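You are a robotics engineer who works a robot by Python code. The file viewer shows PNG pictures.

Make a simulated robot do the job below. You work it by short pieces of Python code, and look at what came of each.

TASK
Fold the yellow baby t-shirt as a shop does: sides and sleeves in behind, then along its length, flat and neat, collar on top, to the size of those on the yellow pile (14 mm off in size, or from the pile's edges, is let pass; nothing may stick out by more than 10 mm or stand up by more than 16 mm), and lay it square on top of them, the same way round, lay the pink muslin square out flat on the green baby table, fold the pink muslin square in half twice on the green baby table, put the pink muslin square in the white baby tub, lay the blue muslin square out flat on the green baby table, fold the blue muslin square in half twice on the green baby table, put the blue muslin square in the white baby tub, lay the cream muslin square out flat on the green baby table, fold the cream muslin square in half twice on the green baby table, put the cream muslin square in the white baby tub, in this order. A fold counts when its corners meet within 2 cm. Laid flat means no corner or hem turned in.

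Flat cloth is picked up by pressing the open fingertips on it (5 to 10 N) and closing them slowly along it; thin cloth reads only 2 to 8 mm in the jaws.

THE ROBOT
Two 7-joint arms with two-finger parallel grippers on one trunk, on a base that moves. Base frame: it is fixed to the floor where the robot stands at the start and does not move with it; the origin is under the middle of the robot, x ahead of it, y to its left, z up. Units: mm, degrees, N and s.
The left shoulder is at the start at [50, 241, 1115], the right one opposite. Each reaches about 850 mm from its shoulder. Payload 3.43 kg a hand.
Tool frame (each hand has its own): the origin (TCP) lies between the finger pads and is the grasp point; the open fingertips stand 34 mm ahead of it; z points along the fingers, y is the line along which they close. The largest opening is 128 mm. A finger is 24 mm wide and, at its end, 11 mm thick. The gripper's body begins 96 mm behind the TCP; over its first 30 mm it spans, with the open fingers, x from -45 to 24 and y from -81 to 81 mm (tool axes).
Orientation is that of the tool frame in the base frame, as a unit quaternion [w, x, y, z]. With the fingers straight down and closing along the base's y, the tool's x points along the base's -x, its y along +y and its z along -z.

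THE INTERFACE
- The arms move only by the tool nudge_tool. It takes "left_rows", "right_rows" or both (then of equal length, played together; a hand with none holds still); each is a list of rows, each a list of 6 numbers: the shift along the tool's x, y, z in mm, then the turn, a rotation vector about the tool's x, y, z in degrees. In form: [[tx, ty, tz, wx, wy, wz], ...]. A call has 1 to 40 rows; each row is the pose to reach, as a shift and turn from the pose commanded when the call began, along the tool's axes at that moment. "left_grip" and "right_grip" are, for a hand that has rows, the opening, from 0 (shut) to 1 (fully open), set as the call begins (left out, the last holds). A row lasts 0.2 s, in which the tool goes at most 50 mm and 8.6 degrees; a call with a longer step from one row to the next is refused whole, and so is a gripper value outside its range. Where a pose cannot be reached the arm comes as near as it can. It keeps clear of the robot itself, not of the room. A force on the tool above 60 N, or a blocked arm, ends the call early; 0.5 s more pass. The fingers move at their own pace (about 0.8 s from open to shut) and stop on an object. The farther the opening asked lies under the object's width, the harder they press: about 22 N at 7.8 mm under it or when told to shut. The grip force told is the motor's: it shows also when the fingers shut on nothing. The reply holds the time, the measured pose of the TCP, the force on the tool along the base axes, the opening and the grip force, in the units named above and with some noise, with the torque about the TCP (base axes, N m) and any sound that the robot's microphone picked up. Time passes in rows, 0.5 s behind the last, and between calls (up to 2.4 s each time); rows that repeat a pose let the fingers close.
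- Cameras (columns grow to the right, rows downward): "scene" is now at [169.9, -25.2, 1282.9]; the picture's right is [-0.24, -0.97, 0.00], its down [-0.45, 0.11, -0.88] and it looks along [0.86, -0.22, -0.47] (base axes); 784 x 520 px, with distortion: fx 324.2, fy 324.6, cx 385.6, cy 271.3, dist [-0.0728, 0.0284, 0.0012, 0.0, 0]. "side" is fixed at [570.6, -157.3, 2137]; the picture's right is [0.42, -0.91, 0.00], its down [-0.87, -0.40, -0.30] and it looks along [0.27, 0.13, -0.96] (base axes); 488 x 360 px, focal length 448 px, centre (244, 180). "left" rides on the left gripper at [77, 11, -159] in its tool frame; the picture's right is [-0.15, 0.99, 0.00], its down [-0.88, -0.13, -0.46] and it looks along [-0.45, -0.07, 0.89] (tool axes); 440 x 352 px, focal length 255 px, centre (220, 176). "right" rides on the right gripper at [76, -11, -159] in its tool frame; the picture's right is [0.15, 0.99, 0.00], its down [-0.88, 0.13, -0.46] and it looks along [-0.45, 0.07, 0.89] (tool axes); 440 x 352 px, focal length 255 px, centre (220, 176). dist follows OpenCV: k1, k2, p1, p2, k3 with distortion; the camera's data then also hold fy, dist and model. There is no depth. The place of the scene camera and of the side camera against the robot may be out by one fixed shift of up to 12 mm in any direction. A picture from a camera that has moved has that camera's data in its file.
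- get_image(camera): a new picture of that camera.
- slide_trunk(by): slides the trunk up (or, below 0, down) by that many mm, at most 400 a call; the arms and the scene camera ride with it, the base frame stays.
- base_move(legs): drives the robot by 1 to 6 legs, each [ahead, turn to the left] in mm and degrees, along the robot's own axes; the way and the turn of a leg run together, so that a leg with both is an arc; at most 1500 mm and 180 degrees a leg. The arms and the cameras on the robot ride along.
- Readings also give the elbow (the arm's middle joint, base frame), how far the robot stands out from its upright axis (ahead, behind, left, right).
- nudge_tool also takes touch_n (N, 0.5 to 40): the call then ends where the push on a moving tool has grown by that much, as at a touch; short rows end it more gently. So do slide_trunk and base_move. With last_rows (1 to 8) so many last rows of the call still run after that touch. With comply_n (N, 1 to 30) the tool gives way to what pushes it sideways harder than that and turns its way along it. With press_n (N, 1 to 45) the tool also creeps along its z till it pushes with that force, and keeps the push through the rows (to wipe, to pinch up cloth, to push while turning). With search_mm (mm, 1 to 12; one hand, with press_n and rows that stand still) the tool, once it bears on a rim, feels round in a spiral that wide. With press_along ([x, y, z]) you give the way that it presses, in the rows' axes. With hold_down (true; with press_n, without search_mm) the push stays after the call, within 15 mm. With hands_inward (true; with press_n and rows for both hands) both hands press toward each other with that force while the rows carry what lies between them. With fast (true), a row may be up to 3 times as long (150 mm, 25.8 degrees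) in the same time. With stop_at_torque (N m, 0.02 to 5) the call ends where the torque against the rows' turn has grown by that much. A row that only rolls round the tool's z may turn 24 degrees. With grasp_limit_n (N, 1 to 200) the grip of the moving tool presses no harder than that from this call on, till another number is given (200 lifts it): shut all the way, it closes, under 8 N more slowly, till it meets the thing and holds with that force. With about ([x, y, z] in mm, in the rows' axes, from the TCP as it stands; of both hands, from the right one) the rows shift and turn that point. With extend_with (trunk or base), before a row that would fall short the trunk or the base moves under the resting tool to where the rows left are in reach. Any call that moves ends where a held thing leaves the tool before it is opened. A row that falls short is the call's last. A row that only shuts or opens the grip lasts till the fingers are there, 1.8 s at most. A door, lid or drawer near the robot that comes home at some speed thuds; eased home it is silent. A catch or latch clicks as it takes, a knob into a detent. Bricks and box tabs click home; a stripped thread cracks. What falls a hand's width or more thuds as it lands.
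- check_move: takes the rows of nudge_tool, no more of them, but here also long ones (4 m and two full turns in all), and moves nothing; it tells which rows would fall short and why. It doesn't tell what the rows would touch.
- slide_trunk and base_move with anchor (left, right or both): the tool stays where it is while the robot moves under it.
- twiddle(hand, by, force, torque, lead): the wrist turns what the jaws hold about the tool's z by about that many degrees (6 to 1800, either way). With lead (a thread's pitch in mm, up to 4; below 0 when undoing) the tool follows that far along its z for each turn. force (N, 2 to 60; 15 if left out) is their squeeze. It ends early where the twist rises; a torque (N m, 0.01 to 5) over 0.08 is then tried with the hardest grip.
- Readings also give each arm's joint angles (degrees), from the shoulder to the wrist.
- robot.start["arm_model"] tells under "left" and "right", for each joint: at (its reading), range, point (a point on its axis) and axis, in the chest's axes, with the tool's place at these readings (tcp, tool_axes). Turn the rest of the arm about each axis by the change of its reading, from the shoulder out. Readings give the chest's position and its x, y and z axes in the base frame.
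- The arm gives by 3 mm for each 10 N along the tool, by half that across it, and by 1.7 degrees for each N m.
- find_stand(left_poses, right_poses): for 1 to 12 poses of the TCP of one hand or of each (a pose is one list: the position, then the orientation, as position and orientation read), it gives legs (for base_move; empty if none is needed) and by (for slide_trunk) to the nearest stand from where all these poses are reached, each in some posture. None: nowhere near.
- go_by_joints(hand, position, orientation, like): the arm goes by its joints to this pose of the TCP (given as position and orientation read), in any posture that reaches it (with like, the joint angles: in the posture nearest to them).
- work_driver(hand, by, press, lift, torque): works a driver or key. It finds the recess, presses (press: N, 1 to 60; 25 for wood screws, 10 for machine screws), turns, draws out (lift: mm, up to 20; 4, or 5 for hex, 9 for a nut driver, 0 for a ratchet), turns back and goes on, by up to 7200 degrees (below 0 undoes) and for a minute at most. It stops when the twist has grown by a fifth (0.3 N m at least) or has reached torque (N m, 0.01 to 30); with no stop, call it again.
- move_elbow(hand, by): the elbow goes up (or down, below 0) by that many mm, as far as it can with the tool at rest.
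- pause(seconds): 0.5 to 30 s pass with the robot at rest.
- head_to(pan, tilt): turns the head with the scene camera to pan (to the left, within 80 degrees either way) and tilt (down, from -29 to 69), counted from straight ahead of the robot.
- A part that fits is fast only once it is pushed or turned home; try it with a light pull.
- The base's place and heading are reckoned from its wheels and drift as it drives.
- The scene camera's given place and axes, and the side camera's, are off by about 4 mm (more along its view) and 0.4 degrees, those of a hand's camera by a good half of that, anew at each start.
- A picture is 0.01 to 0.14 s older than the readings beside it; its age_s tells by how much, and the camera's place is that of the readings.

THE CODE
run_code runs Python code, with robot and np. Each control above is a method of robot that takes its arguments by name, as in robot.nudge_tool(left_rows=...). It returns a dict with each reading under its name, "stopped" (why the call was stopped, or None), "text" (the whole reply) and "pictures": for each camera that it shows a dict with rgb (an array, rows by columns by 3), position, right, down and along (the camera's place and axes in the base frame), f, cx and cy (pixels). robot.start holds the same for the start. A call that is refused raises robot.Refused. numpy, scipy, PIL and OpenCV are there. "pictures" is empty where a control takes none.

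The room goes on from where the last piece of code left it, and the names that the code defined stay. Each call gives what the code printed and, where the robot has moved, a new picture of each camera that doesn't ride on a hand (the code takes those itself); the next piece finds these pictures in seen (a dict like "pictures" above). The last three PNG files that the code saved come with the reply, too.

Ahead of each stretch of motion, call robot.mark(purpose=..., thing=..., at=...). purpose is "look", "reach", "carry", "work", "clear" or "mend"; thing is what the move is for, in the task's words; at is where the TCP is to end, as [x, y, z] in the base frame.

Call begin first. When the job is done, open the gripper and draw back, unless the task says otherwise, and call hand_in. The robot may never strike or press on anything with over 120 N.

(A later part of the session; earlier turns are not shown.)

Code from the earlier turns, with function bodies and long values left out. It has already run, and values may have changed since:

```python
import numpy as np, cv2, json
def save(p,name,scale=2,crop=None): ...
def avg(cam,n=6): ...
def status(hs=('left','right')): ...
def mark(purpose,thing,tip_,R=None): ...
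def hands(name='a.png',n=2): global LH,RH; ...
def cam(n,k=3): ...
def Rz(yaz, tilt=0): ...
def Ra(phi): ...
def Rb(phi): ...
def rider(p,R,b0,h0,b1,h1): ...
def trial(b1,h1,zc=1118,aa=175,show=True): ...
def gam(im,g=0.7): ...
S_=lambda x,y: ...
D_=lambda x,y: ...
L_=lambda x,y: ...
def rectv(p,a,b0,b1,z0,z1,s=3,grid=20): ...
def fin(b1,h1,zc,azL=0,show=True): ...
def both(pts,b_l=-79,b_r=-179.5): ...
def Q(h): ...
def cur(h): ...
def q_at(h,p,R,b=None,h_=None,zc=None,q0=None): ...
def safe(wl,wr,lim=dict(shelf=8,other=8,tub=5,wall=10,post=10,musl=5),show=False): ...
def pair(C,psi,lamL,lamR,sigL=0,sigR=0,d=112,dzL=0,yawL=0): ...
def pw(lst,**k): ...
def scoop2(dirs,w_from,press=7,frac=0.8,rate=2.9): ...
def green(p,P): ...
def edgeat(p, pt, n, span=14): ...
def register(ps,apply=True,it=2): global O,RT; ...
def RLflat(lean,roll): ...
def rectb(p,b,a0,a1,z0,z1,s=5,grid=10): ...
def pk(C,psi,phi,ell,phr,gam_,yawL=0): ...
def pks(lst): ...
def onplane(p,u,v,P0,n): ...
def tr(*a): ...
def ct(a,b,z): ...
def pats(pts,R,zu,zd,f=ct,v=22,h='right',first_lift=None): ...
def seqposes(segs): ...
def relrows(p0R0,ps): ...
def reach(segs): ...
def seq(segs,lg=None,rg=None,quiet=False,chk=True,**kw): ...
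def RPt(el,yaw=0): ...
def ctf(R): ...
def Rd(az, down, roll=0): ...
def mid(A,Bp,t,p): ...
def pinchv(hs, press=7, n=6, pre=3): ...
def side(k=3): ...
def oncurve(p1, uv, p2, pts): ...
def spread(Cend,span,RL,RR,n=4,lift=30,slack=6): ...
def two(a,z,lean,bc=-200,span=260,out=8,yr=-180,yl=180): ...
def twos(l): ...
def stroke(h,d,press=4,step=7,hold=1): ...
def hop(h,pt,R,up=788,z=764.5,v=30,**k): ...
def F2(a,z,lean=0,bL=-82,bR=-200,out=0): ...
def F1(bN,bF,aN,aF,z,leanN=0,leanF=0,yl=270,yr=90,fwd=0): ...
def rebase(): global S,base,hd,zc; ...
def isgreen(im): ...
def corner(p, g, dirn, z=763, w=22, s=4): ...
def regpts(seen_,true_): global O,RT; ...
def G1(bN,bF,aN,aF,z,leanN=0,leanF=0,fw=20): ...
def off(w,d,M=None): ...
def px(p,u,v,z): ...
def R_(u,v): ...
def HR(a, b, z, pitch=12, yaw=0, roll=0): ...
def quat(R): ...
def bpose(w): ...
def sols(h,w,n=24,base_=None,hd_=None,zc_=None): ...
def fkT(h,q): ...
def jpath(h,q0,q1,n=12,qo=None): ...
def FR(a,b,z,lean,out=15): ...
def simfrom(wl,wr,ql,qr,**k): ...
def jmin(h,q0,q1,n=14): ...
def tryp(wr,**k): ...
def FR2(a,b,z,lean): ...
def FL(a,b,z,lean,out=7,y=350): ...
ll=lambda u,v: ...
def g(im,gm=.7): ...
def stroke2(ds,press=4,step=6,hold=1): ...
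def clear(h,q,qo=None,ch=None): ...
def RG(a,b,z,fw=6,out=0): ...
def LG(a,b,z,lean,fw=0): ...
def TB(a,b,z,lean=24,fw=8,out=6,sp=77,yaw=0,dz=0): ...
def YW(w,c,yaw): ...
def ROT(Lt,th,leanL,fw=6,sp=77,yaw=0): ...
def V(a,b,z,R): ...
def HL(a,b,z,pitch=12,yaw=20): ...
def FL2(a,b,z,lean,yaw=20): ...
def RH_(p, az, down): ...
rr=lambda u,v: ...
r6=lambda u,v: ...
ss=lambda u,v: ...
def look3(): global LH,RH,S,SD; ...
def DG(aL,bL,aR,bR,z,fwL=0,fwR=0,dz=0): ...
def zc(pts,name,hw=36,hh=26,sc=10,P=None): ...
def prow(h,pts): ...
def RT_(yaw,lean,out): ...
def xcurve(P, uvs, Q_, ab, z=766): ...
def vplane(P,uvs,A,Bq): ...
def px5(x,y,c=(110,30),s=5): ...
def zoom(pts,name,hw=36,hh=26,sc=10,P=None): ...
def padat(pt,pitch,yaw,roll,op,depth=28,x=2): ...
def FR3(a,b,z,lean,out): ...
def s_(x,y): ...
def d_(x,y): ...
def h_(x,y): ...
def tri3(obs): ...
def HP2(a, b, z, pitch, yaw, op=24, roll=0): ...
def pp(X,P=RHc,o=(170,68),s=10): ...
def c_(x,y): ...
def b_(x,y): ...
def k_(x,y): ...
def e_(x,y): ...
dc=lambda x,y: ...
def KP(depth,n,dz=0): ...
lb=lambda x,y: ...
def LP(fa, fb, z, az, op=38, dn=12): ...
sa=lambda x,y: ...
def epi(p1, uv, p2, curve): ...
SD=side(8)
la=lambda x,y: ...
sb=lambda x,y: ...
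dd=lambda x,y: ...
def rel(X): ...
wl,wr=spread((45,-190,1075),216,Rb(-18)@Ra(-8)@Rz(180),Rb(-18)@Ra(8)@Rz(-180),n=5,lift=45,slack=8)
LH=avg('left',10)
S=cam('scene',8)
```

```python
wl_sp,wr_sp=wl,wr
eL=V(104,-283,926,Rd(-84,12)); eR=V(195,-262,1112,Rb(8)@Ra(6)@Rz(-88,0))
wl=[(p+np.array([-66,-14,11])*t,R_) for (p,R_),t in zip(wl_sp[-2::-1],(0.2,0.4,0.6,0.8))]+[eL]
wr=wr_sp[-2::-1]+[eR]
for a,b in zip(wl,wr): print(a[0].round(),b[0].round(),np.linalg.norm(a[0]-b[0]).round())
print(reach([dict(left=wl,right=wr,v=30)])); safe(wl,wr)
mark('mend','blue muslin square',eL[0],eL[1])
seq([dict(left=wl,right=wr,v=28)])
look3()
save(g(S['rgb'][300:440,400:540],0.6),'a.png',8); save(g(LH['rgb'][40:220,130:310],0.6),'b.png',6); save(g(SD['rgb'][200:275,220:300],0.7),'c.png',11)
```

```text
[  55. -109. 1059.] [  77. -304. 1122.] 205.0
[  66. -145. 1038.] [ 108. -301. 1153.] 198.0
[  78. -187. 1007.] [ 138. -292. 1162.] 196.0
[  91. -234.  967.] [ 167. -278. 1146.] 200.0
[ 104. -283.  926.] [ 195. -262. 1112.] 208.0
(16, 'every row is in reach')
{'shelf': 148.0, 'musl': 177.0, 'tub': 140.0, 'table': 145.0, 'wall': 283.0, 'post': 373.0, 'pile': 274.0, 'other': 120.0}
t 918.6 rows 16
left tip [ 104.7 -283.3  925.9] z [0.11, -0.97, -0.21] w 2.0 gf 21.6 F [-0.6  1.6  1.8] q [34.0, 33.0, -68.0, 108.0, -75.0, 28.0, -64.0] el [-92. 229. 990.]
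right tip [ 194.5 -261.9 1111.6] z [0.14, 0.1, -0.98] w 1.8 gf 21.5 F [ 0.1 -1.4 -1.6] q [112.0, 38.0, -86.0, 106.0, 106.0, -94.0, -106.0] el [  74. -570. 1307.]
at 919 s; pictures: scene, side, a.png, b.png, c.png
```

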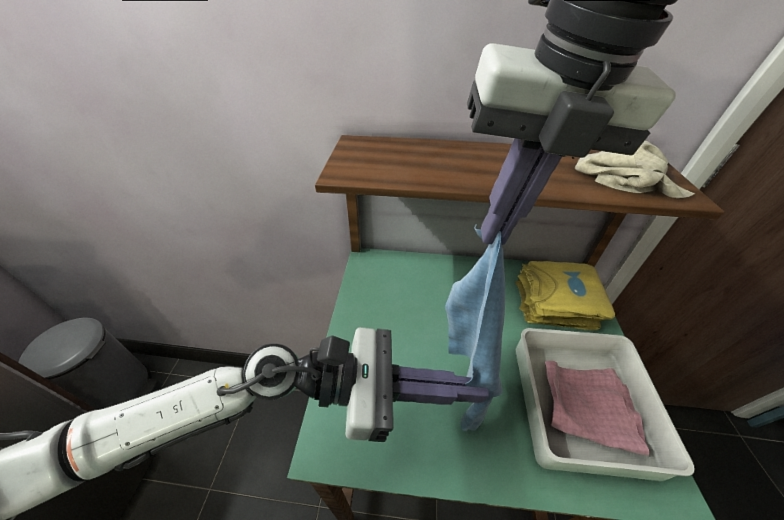

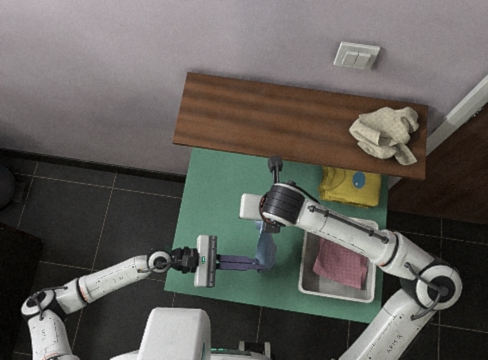

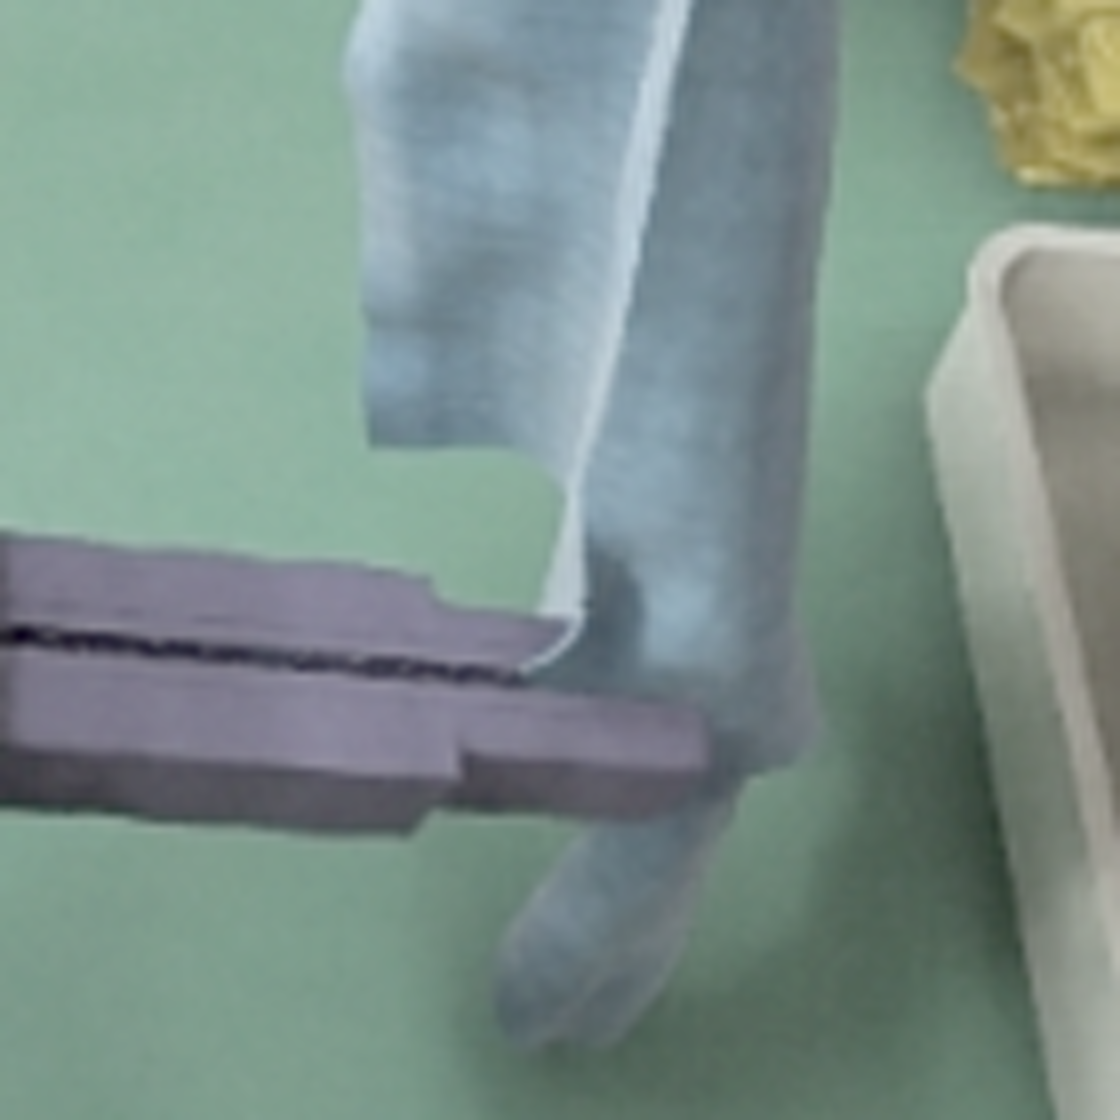

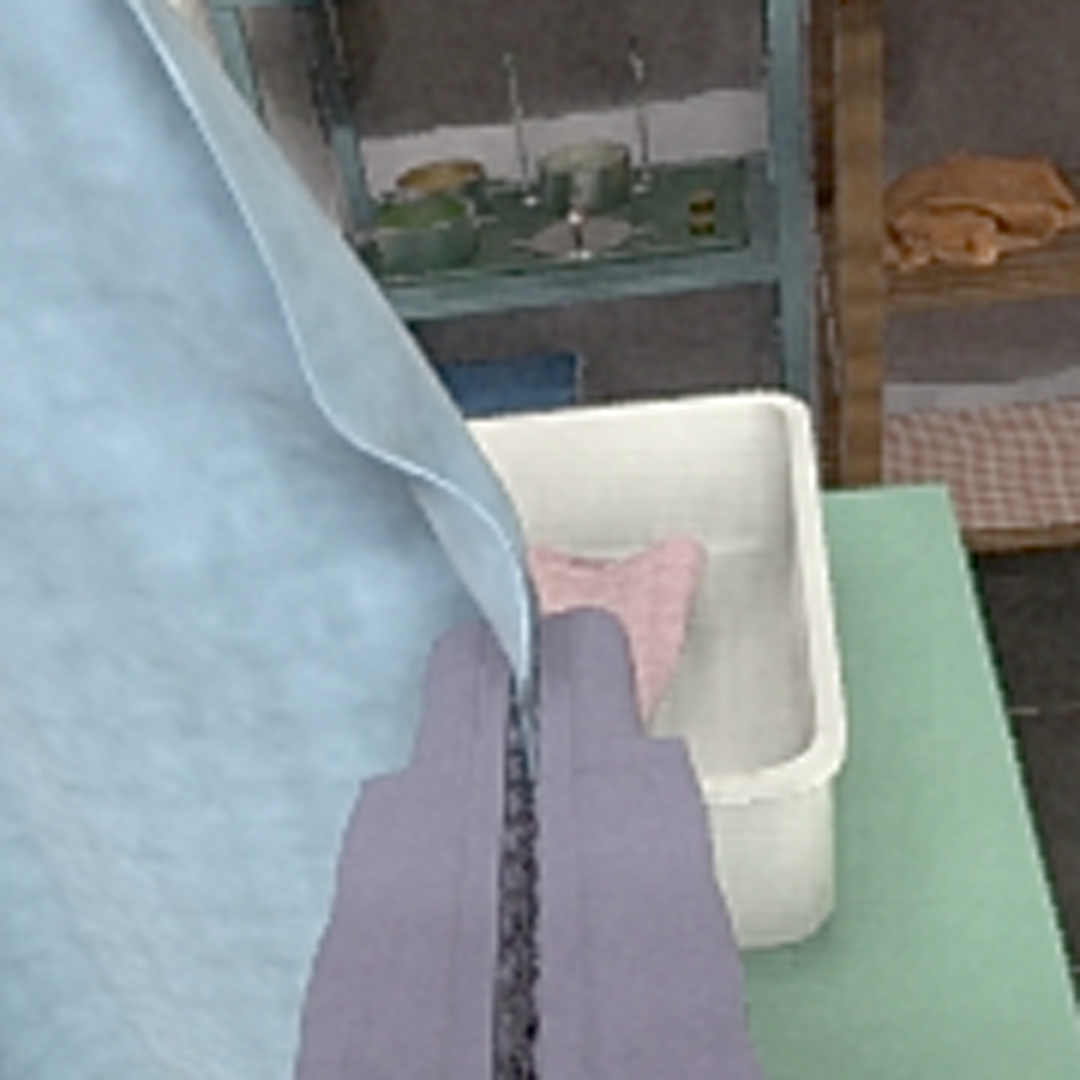

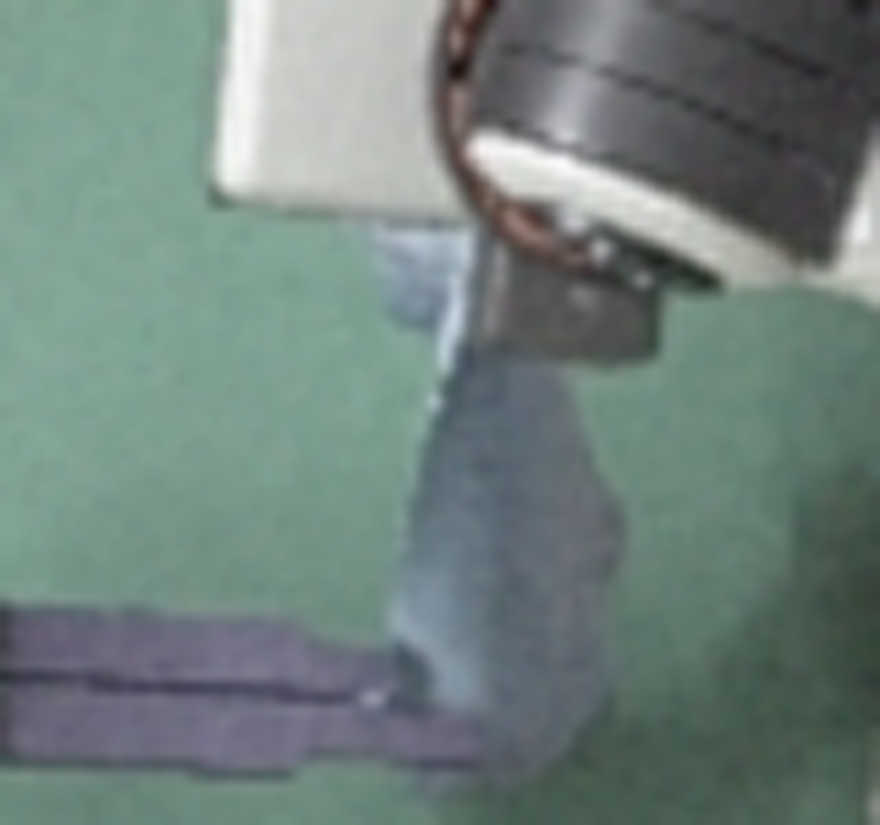

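```python
c=cur('left')
seq([dict(left=[(c[0]+np.array([-4,-2,0]),c[1])],v=2,hold=2)],lg=13)
look3()
save(g(S['rgb'][300:440,400:540],0.6),'a.png',8); save(g(LH['rgb'][40:220,130:310],0.6),'b.png',6); save(g(SD['rgb'][200:275,220:300],0.7),'c.png',11)
```

```text
t 922.3 rows 7
left tip [ 101.3 -284.6  926.4] z [0.11, -0.97, -0.21] w 13.2 gf 0.1 F [0.1 0.3 0.9] q [34.0, 34.0, -68.0, 109.0, -76.0, 27.0, -63.0] el [-91. 230. 990.]
at 923 s; pictures: scene, side, a.png, b.png, c.png
```

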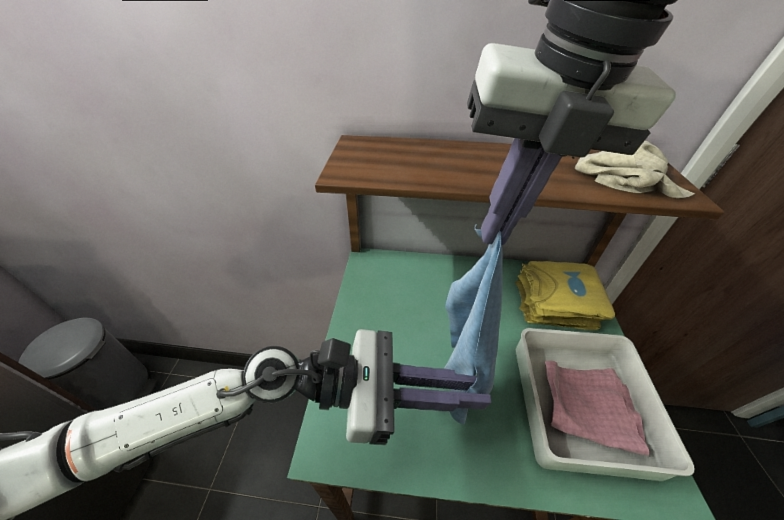

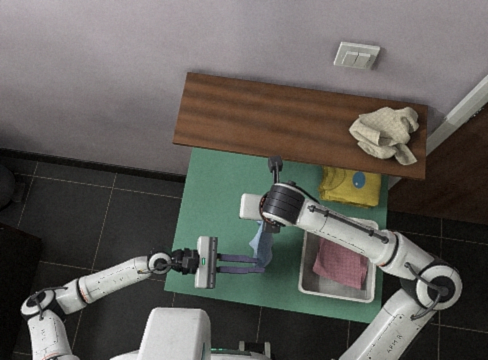

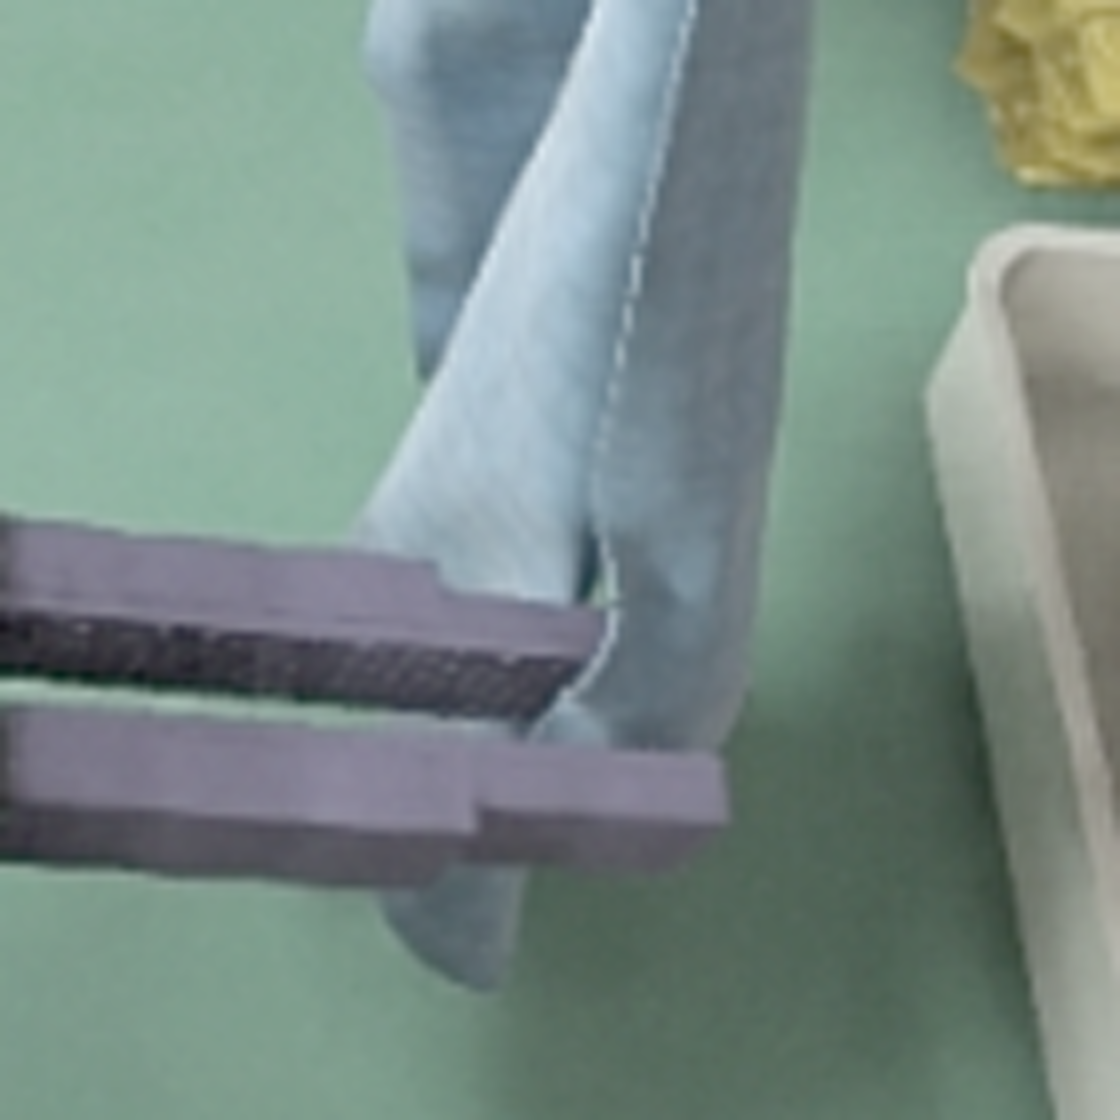

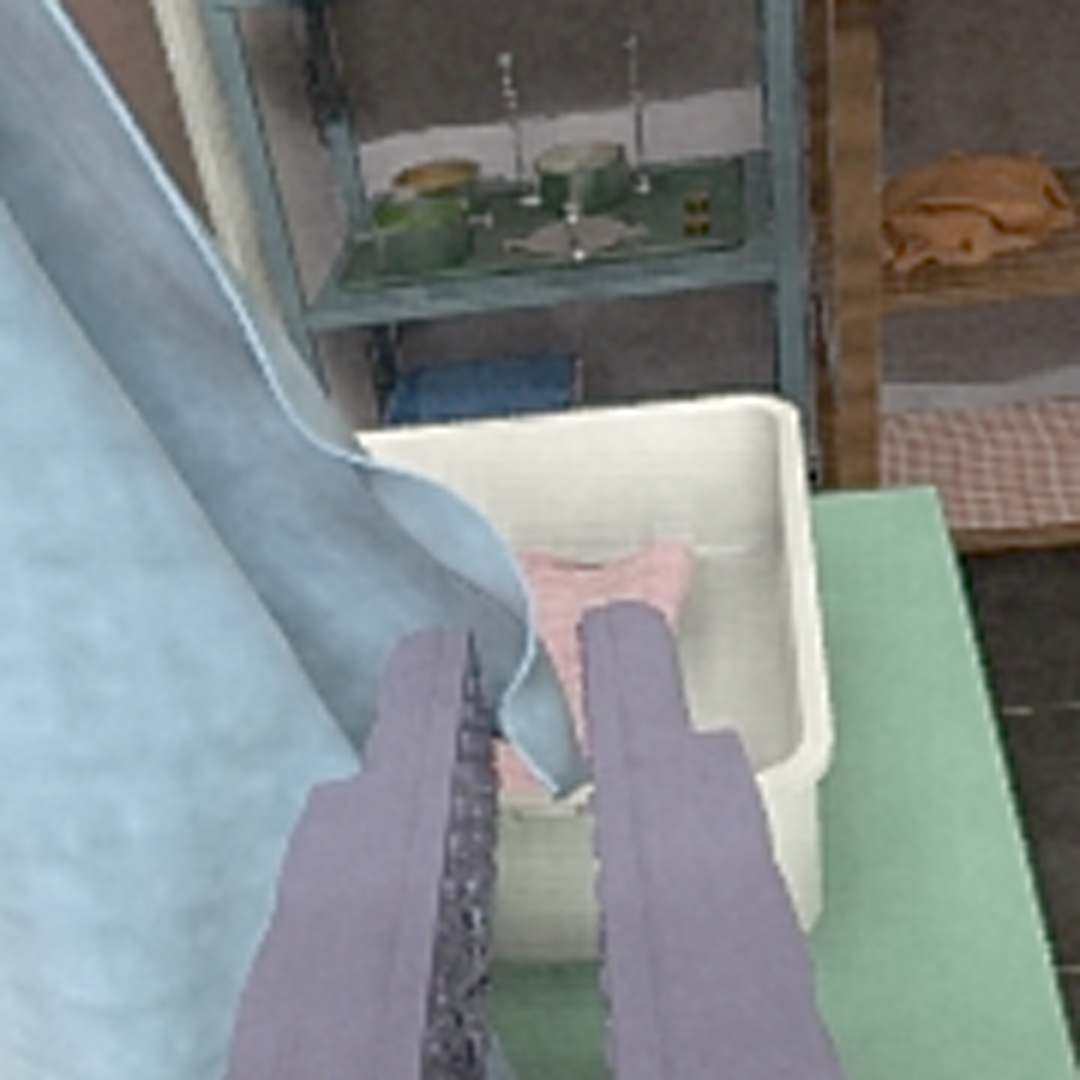

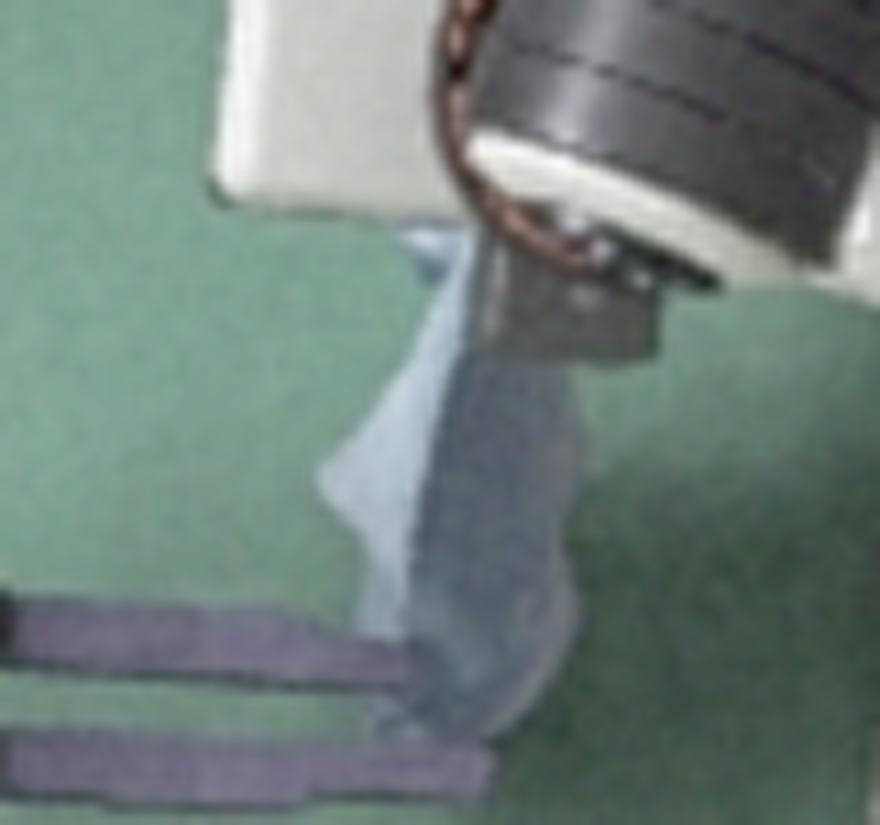

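```python
c=cur('left')
seq([dict(left=[(c[0]+np.array([-5,-2,2]),c[1])],v=3,hold=1)],lg=0)
look3()
save(g(S['rgb'][300:440,400:540],0.6),'a.png',8); save(g(LH['rgb'][40:220,130:310],0.6),'b.png',6)
```

```text
t 924.4 rows 5
left tip [  96.9 -286.1  928.2] z [0.11, -0.97, -0.21] w 1.8 gf 21.5 F [-1.1  0.4  0.7] q [34.0, 34.0, -69.0, 110.0, -77.0, 27.0, -62.0] el [-92. 231. 991.]
at 925 s; pictures: scene, side, a.png, b.png
```

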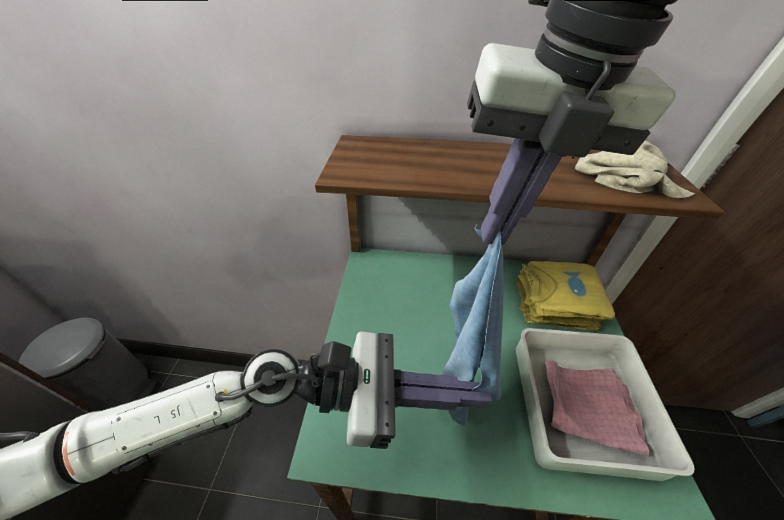

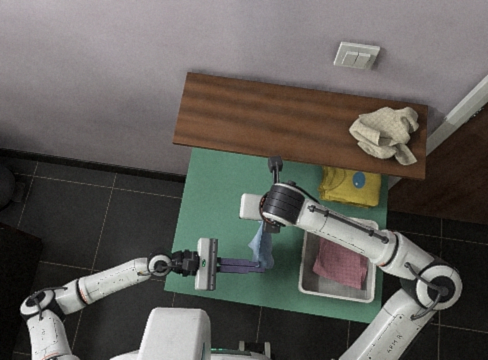

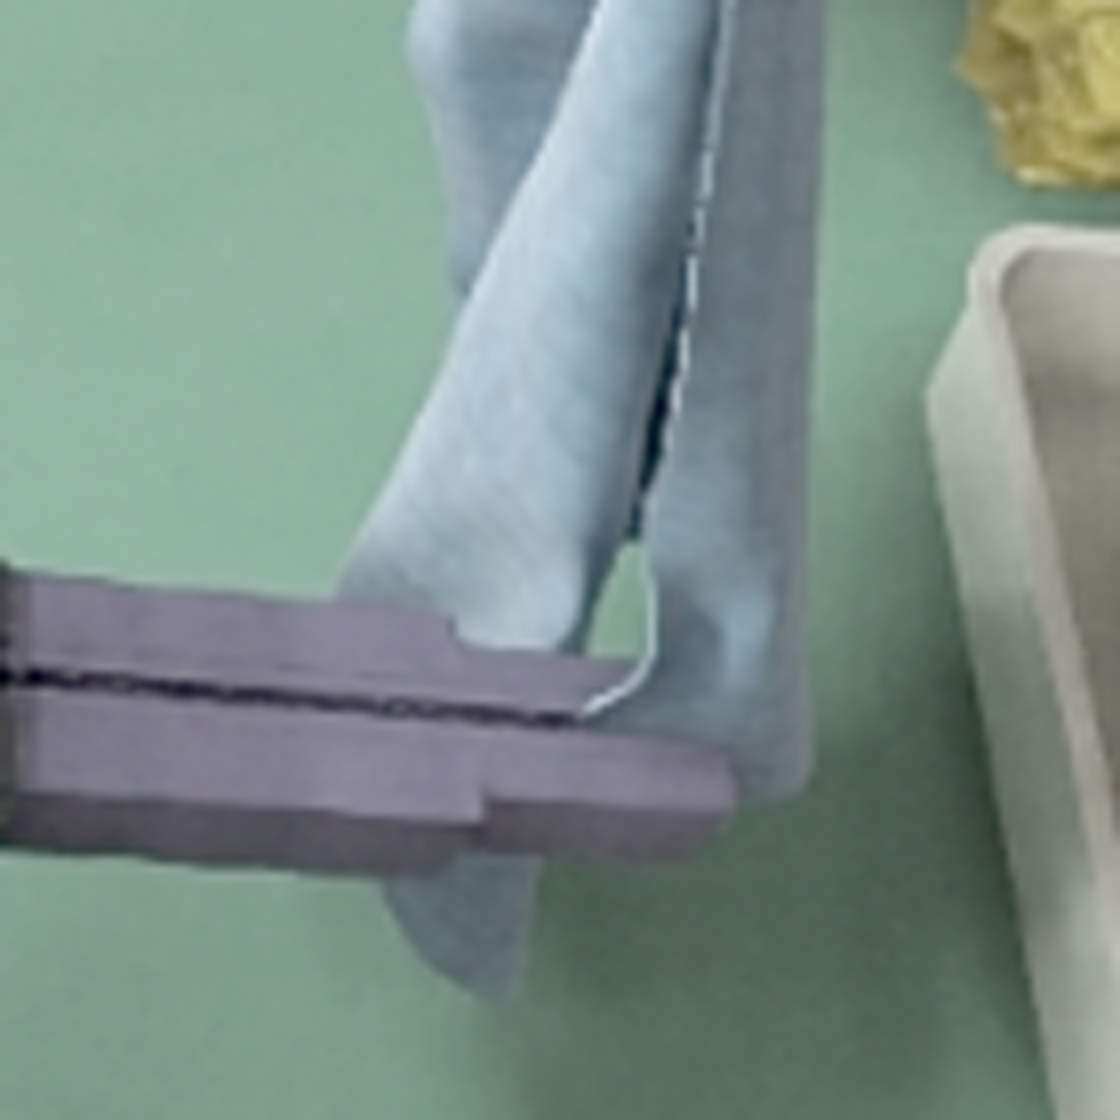

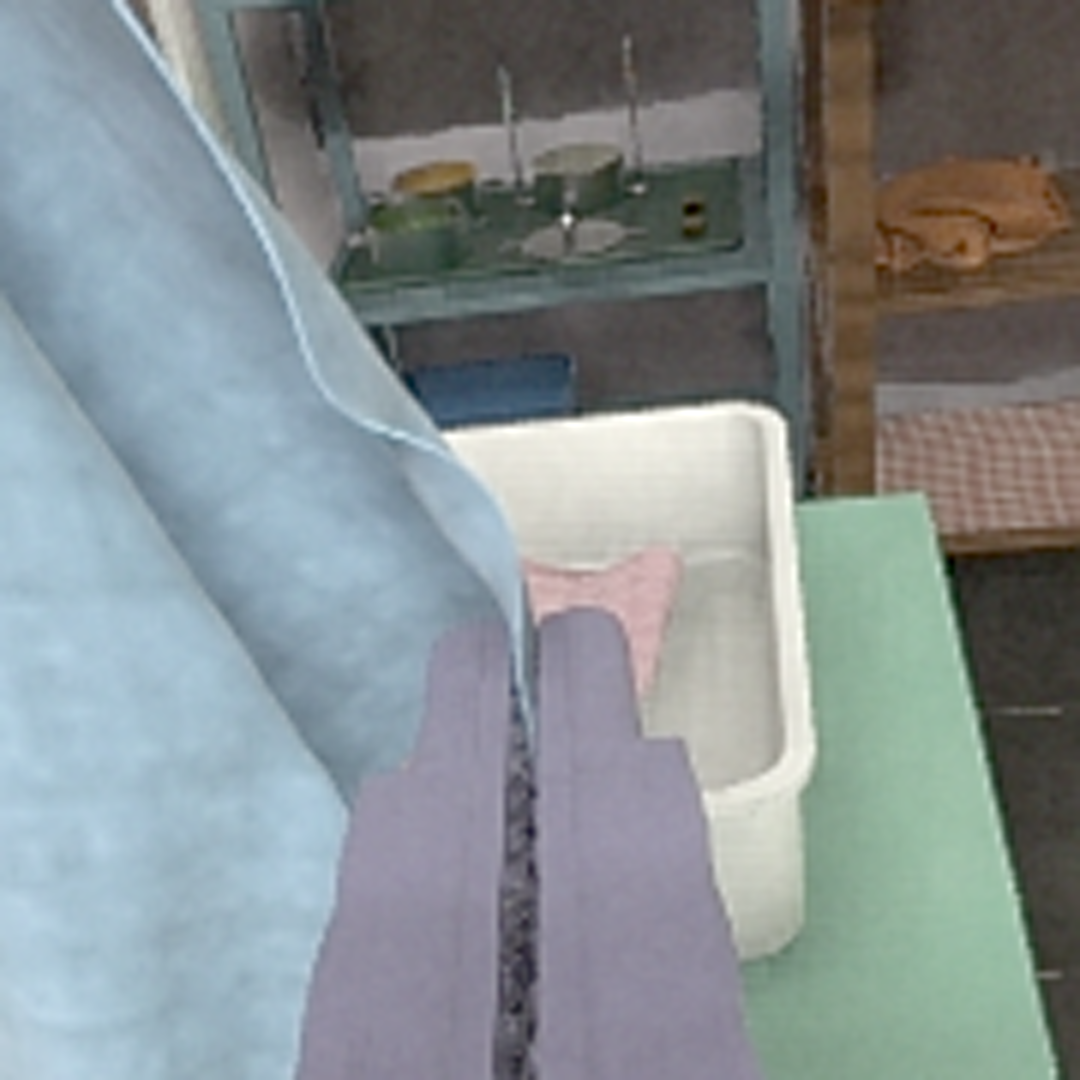

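```python
wl,wr=spread((45,-190,1080),219,Rb(-18)@Ra(-8)@Rz(180),Rb(-18)@Ra(8)@Rz(-180),n=5,lift=40,slack=8)
print(reach([dict(left=wl,right=wr,v=30)])); safe(wl,wr)
mark('work','blue muslin square',wl[-1][0],wl[-1][1])
seq([dict(left=wl,right=wr,v=26)])
look3(); save(g(S['rgb'][270:520,220:640],0.7),'a.png',3); hands('b.png',1)
```

```text
(16, 'every row is in reach')
{'shelf': 148.0, 'musl': 178.0, 'tub': 139.0, 'table': 147.0, 'wall': 284.0, 'post': 385.0, 'pile': 279.0, 'other': 123.0}
t 929.5 rows 16
left tip [  45.3  -80.2 1079.5] z [-0.3, -0.14, -0.94] w 1.8 gf 21.7 F [-0.1 -0.3  1.6] q [96.0, 30.0, -73.0, 108.0, -59.0, 103.0, -10.0] el [  28.  227. 1243.]
right tip [  45.2 -299.3 1079.8] z [-0.31, 0.14, -0.94] w 1.8 gf 21.9 F [-1.   1.   0.5] q [119.0, 49.0, -99.0, 119.0, 132.0, -89.0, -13.0] el [  34. -621. 1312.]
at 930 s; pictures: scene, side, a.png, b.png
```

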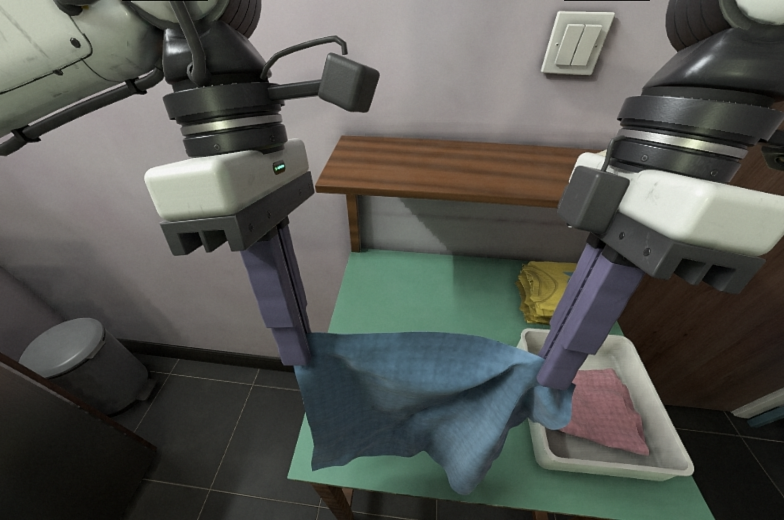

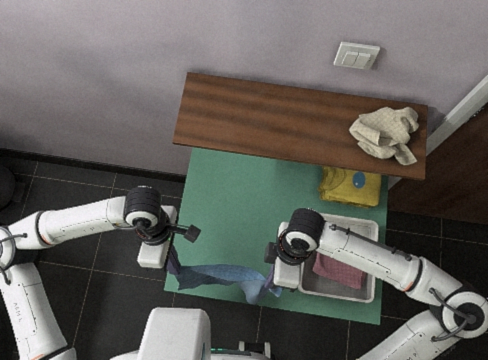

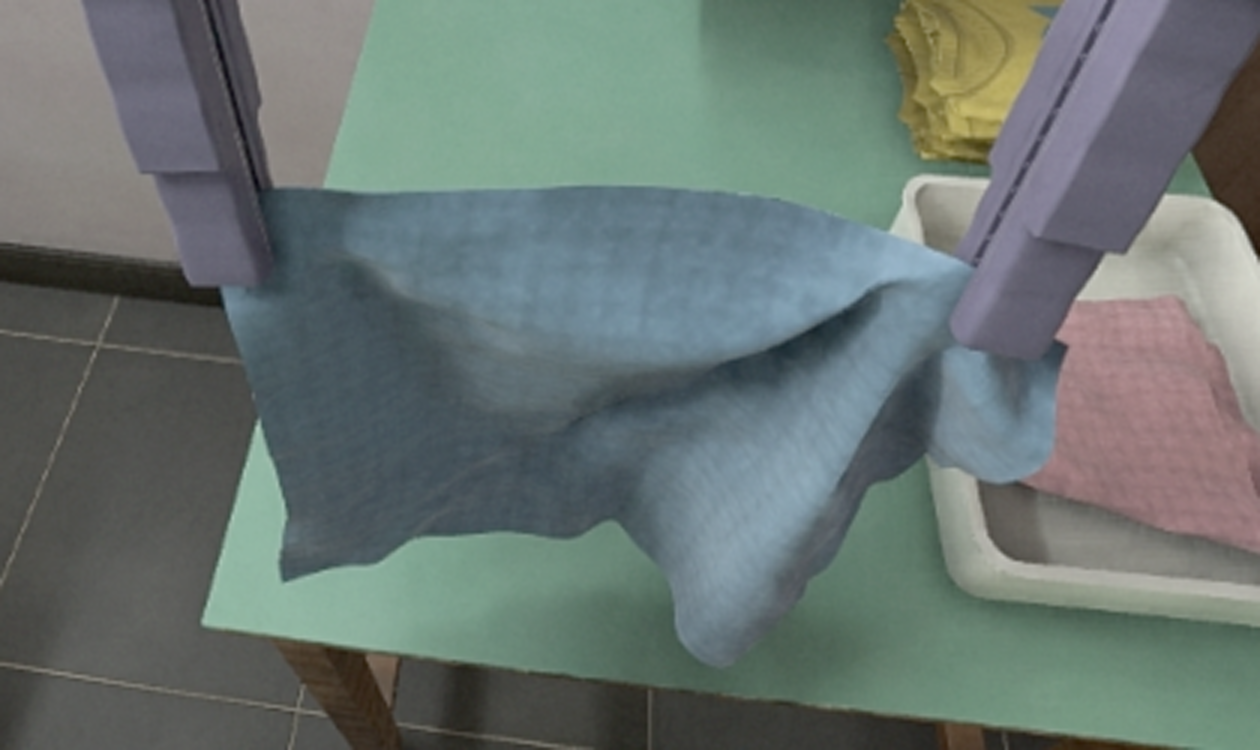

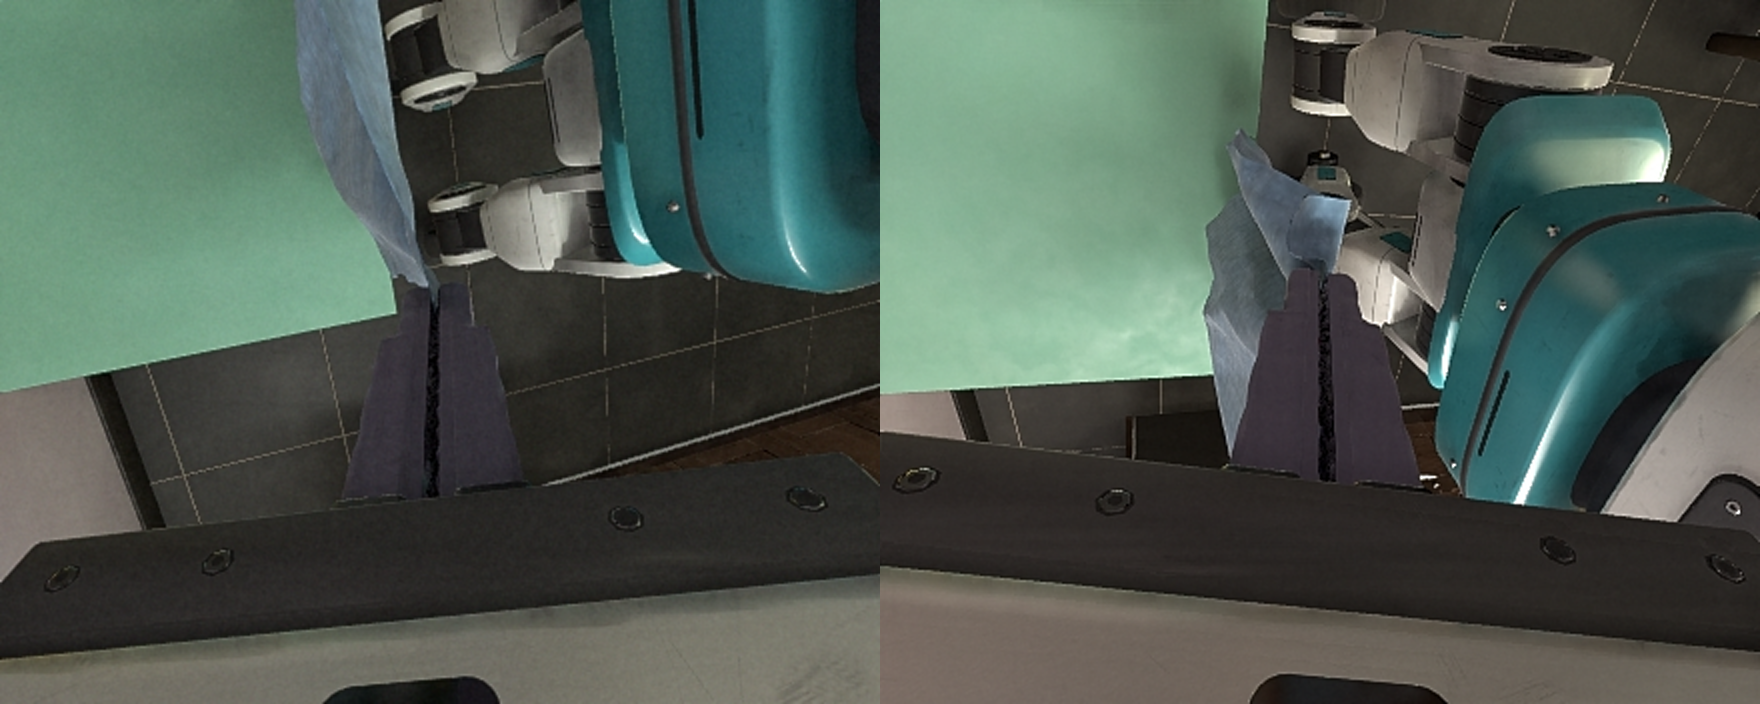

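```python
k=dict(bc=-194,span=229)
wl,wr=twos([(-10,1080,-24,dict(bc=-192,span=225)),(-50,1062,-28,k),(-64,1020,-30,k),(-58,980,-30,k)])
print(reach([dict(left=wl,right=wr,v=24)])); safe(wl,wr)
mark('work','blue muslin square',wl[-1][0],wl[-1][1])
seq([dict(left=wl,right=wr,v=22)])
look3(); save(g(S['rgb'][300:520,200:640],0.7),'a.png',3); hands('b.png',1);  save(g(SD['rgb'][250:340,135:325],0.7),'c.png',7)
```

```text
(10, 'every row is in reach')
{'shelf': 228.0, 'musl': 242.0, 'tub': 184.0, 'table': 211.0, 'wall': 377.0, 'post': 404.0, 'pile': 363.0, 'other': 123.0}
t 935.2 rows 11
left tip [-58.  -79.1 979.9] z [-0.49, -0.14, -0.86] w 1.8 gf 21.6 F [-0.7 -1.2  2.8] q [83.0, 36.0, -81.0, 124.0, -62.0, 92.0, -4.0] el [  10.  251. 1176.]
right tip [ -57.8 -308.2  979.3] z [-0.49, 0.14, -0.86] w 1.8 gf 22.2 F [-1.4 -0.1  2.1] q [108.0, 54.0, -108.0, 136.0, 126.0, -76.0, -9.0] el [  34. -639. 1261.]
at 936 s; pictures: scene, side, a.png, b.png, c.png
```

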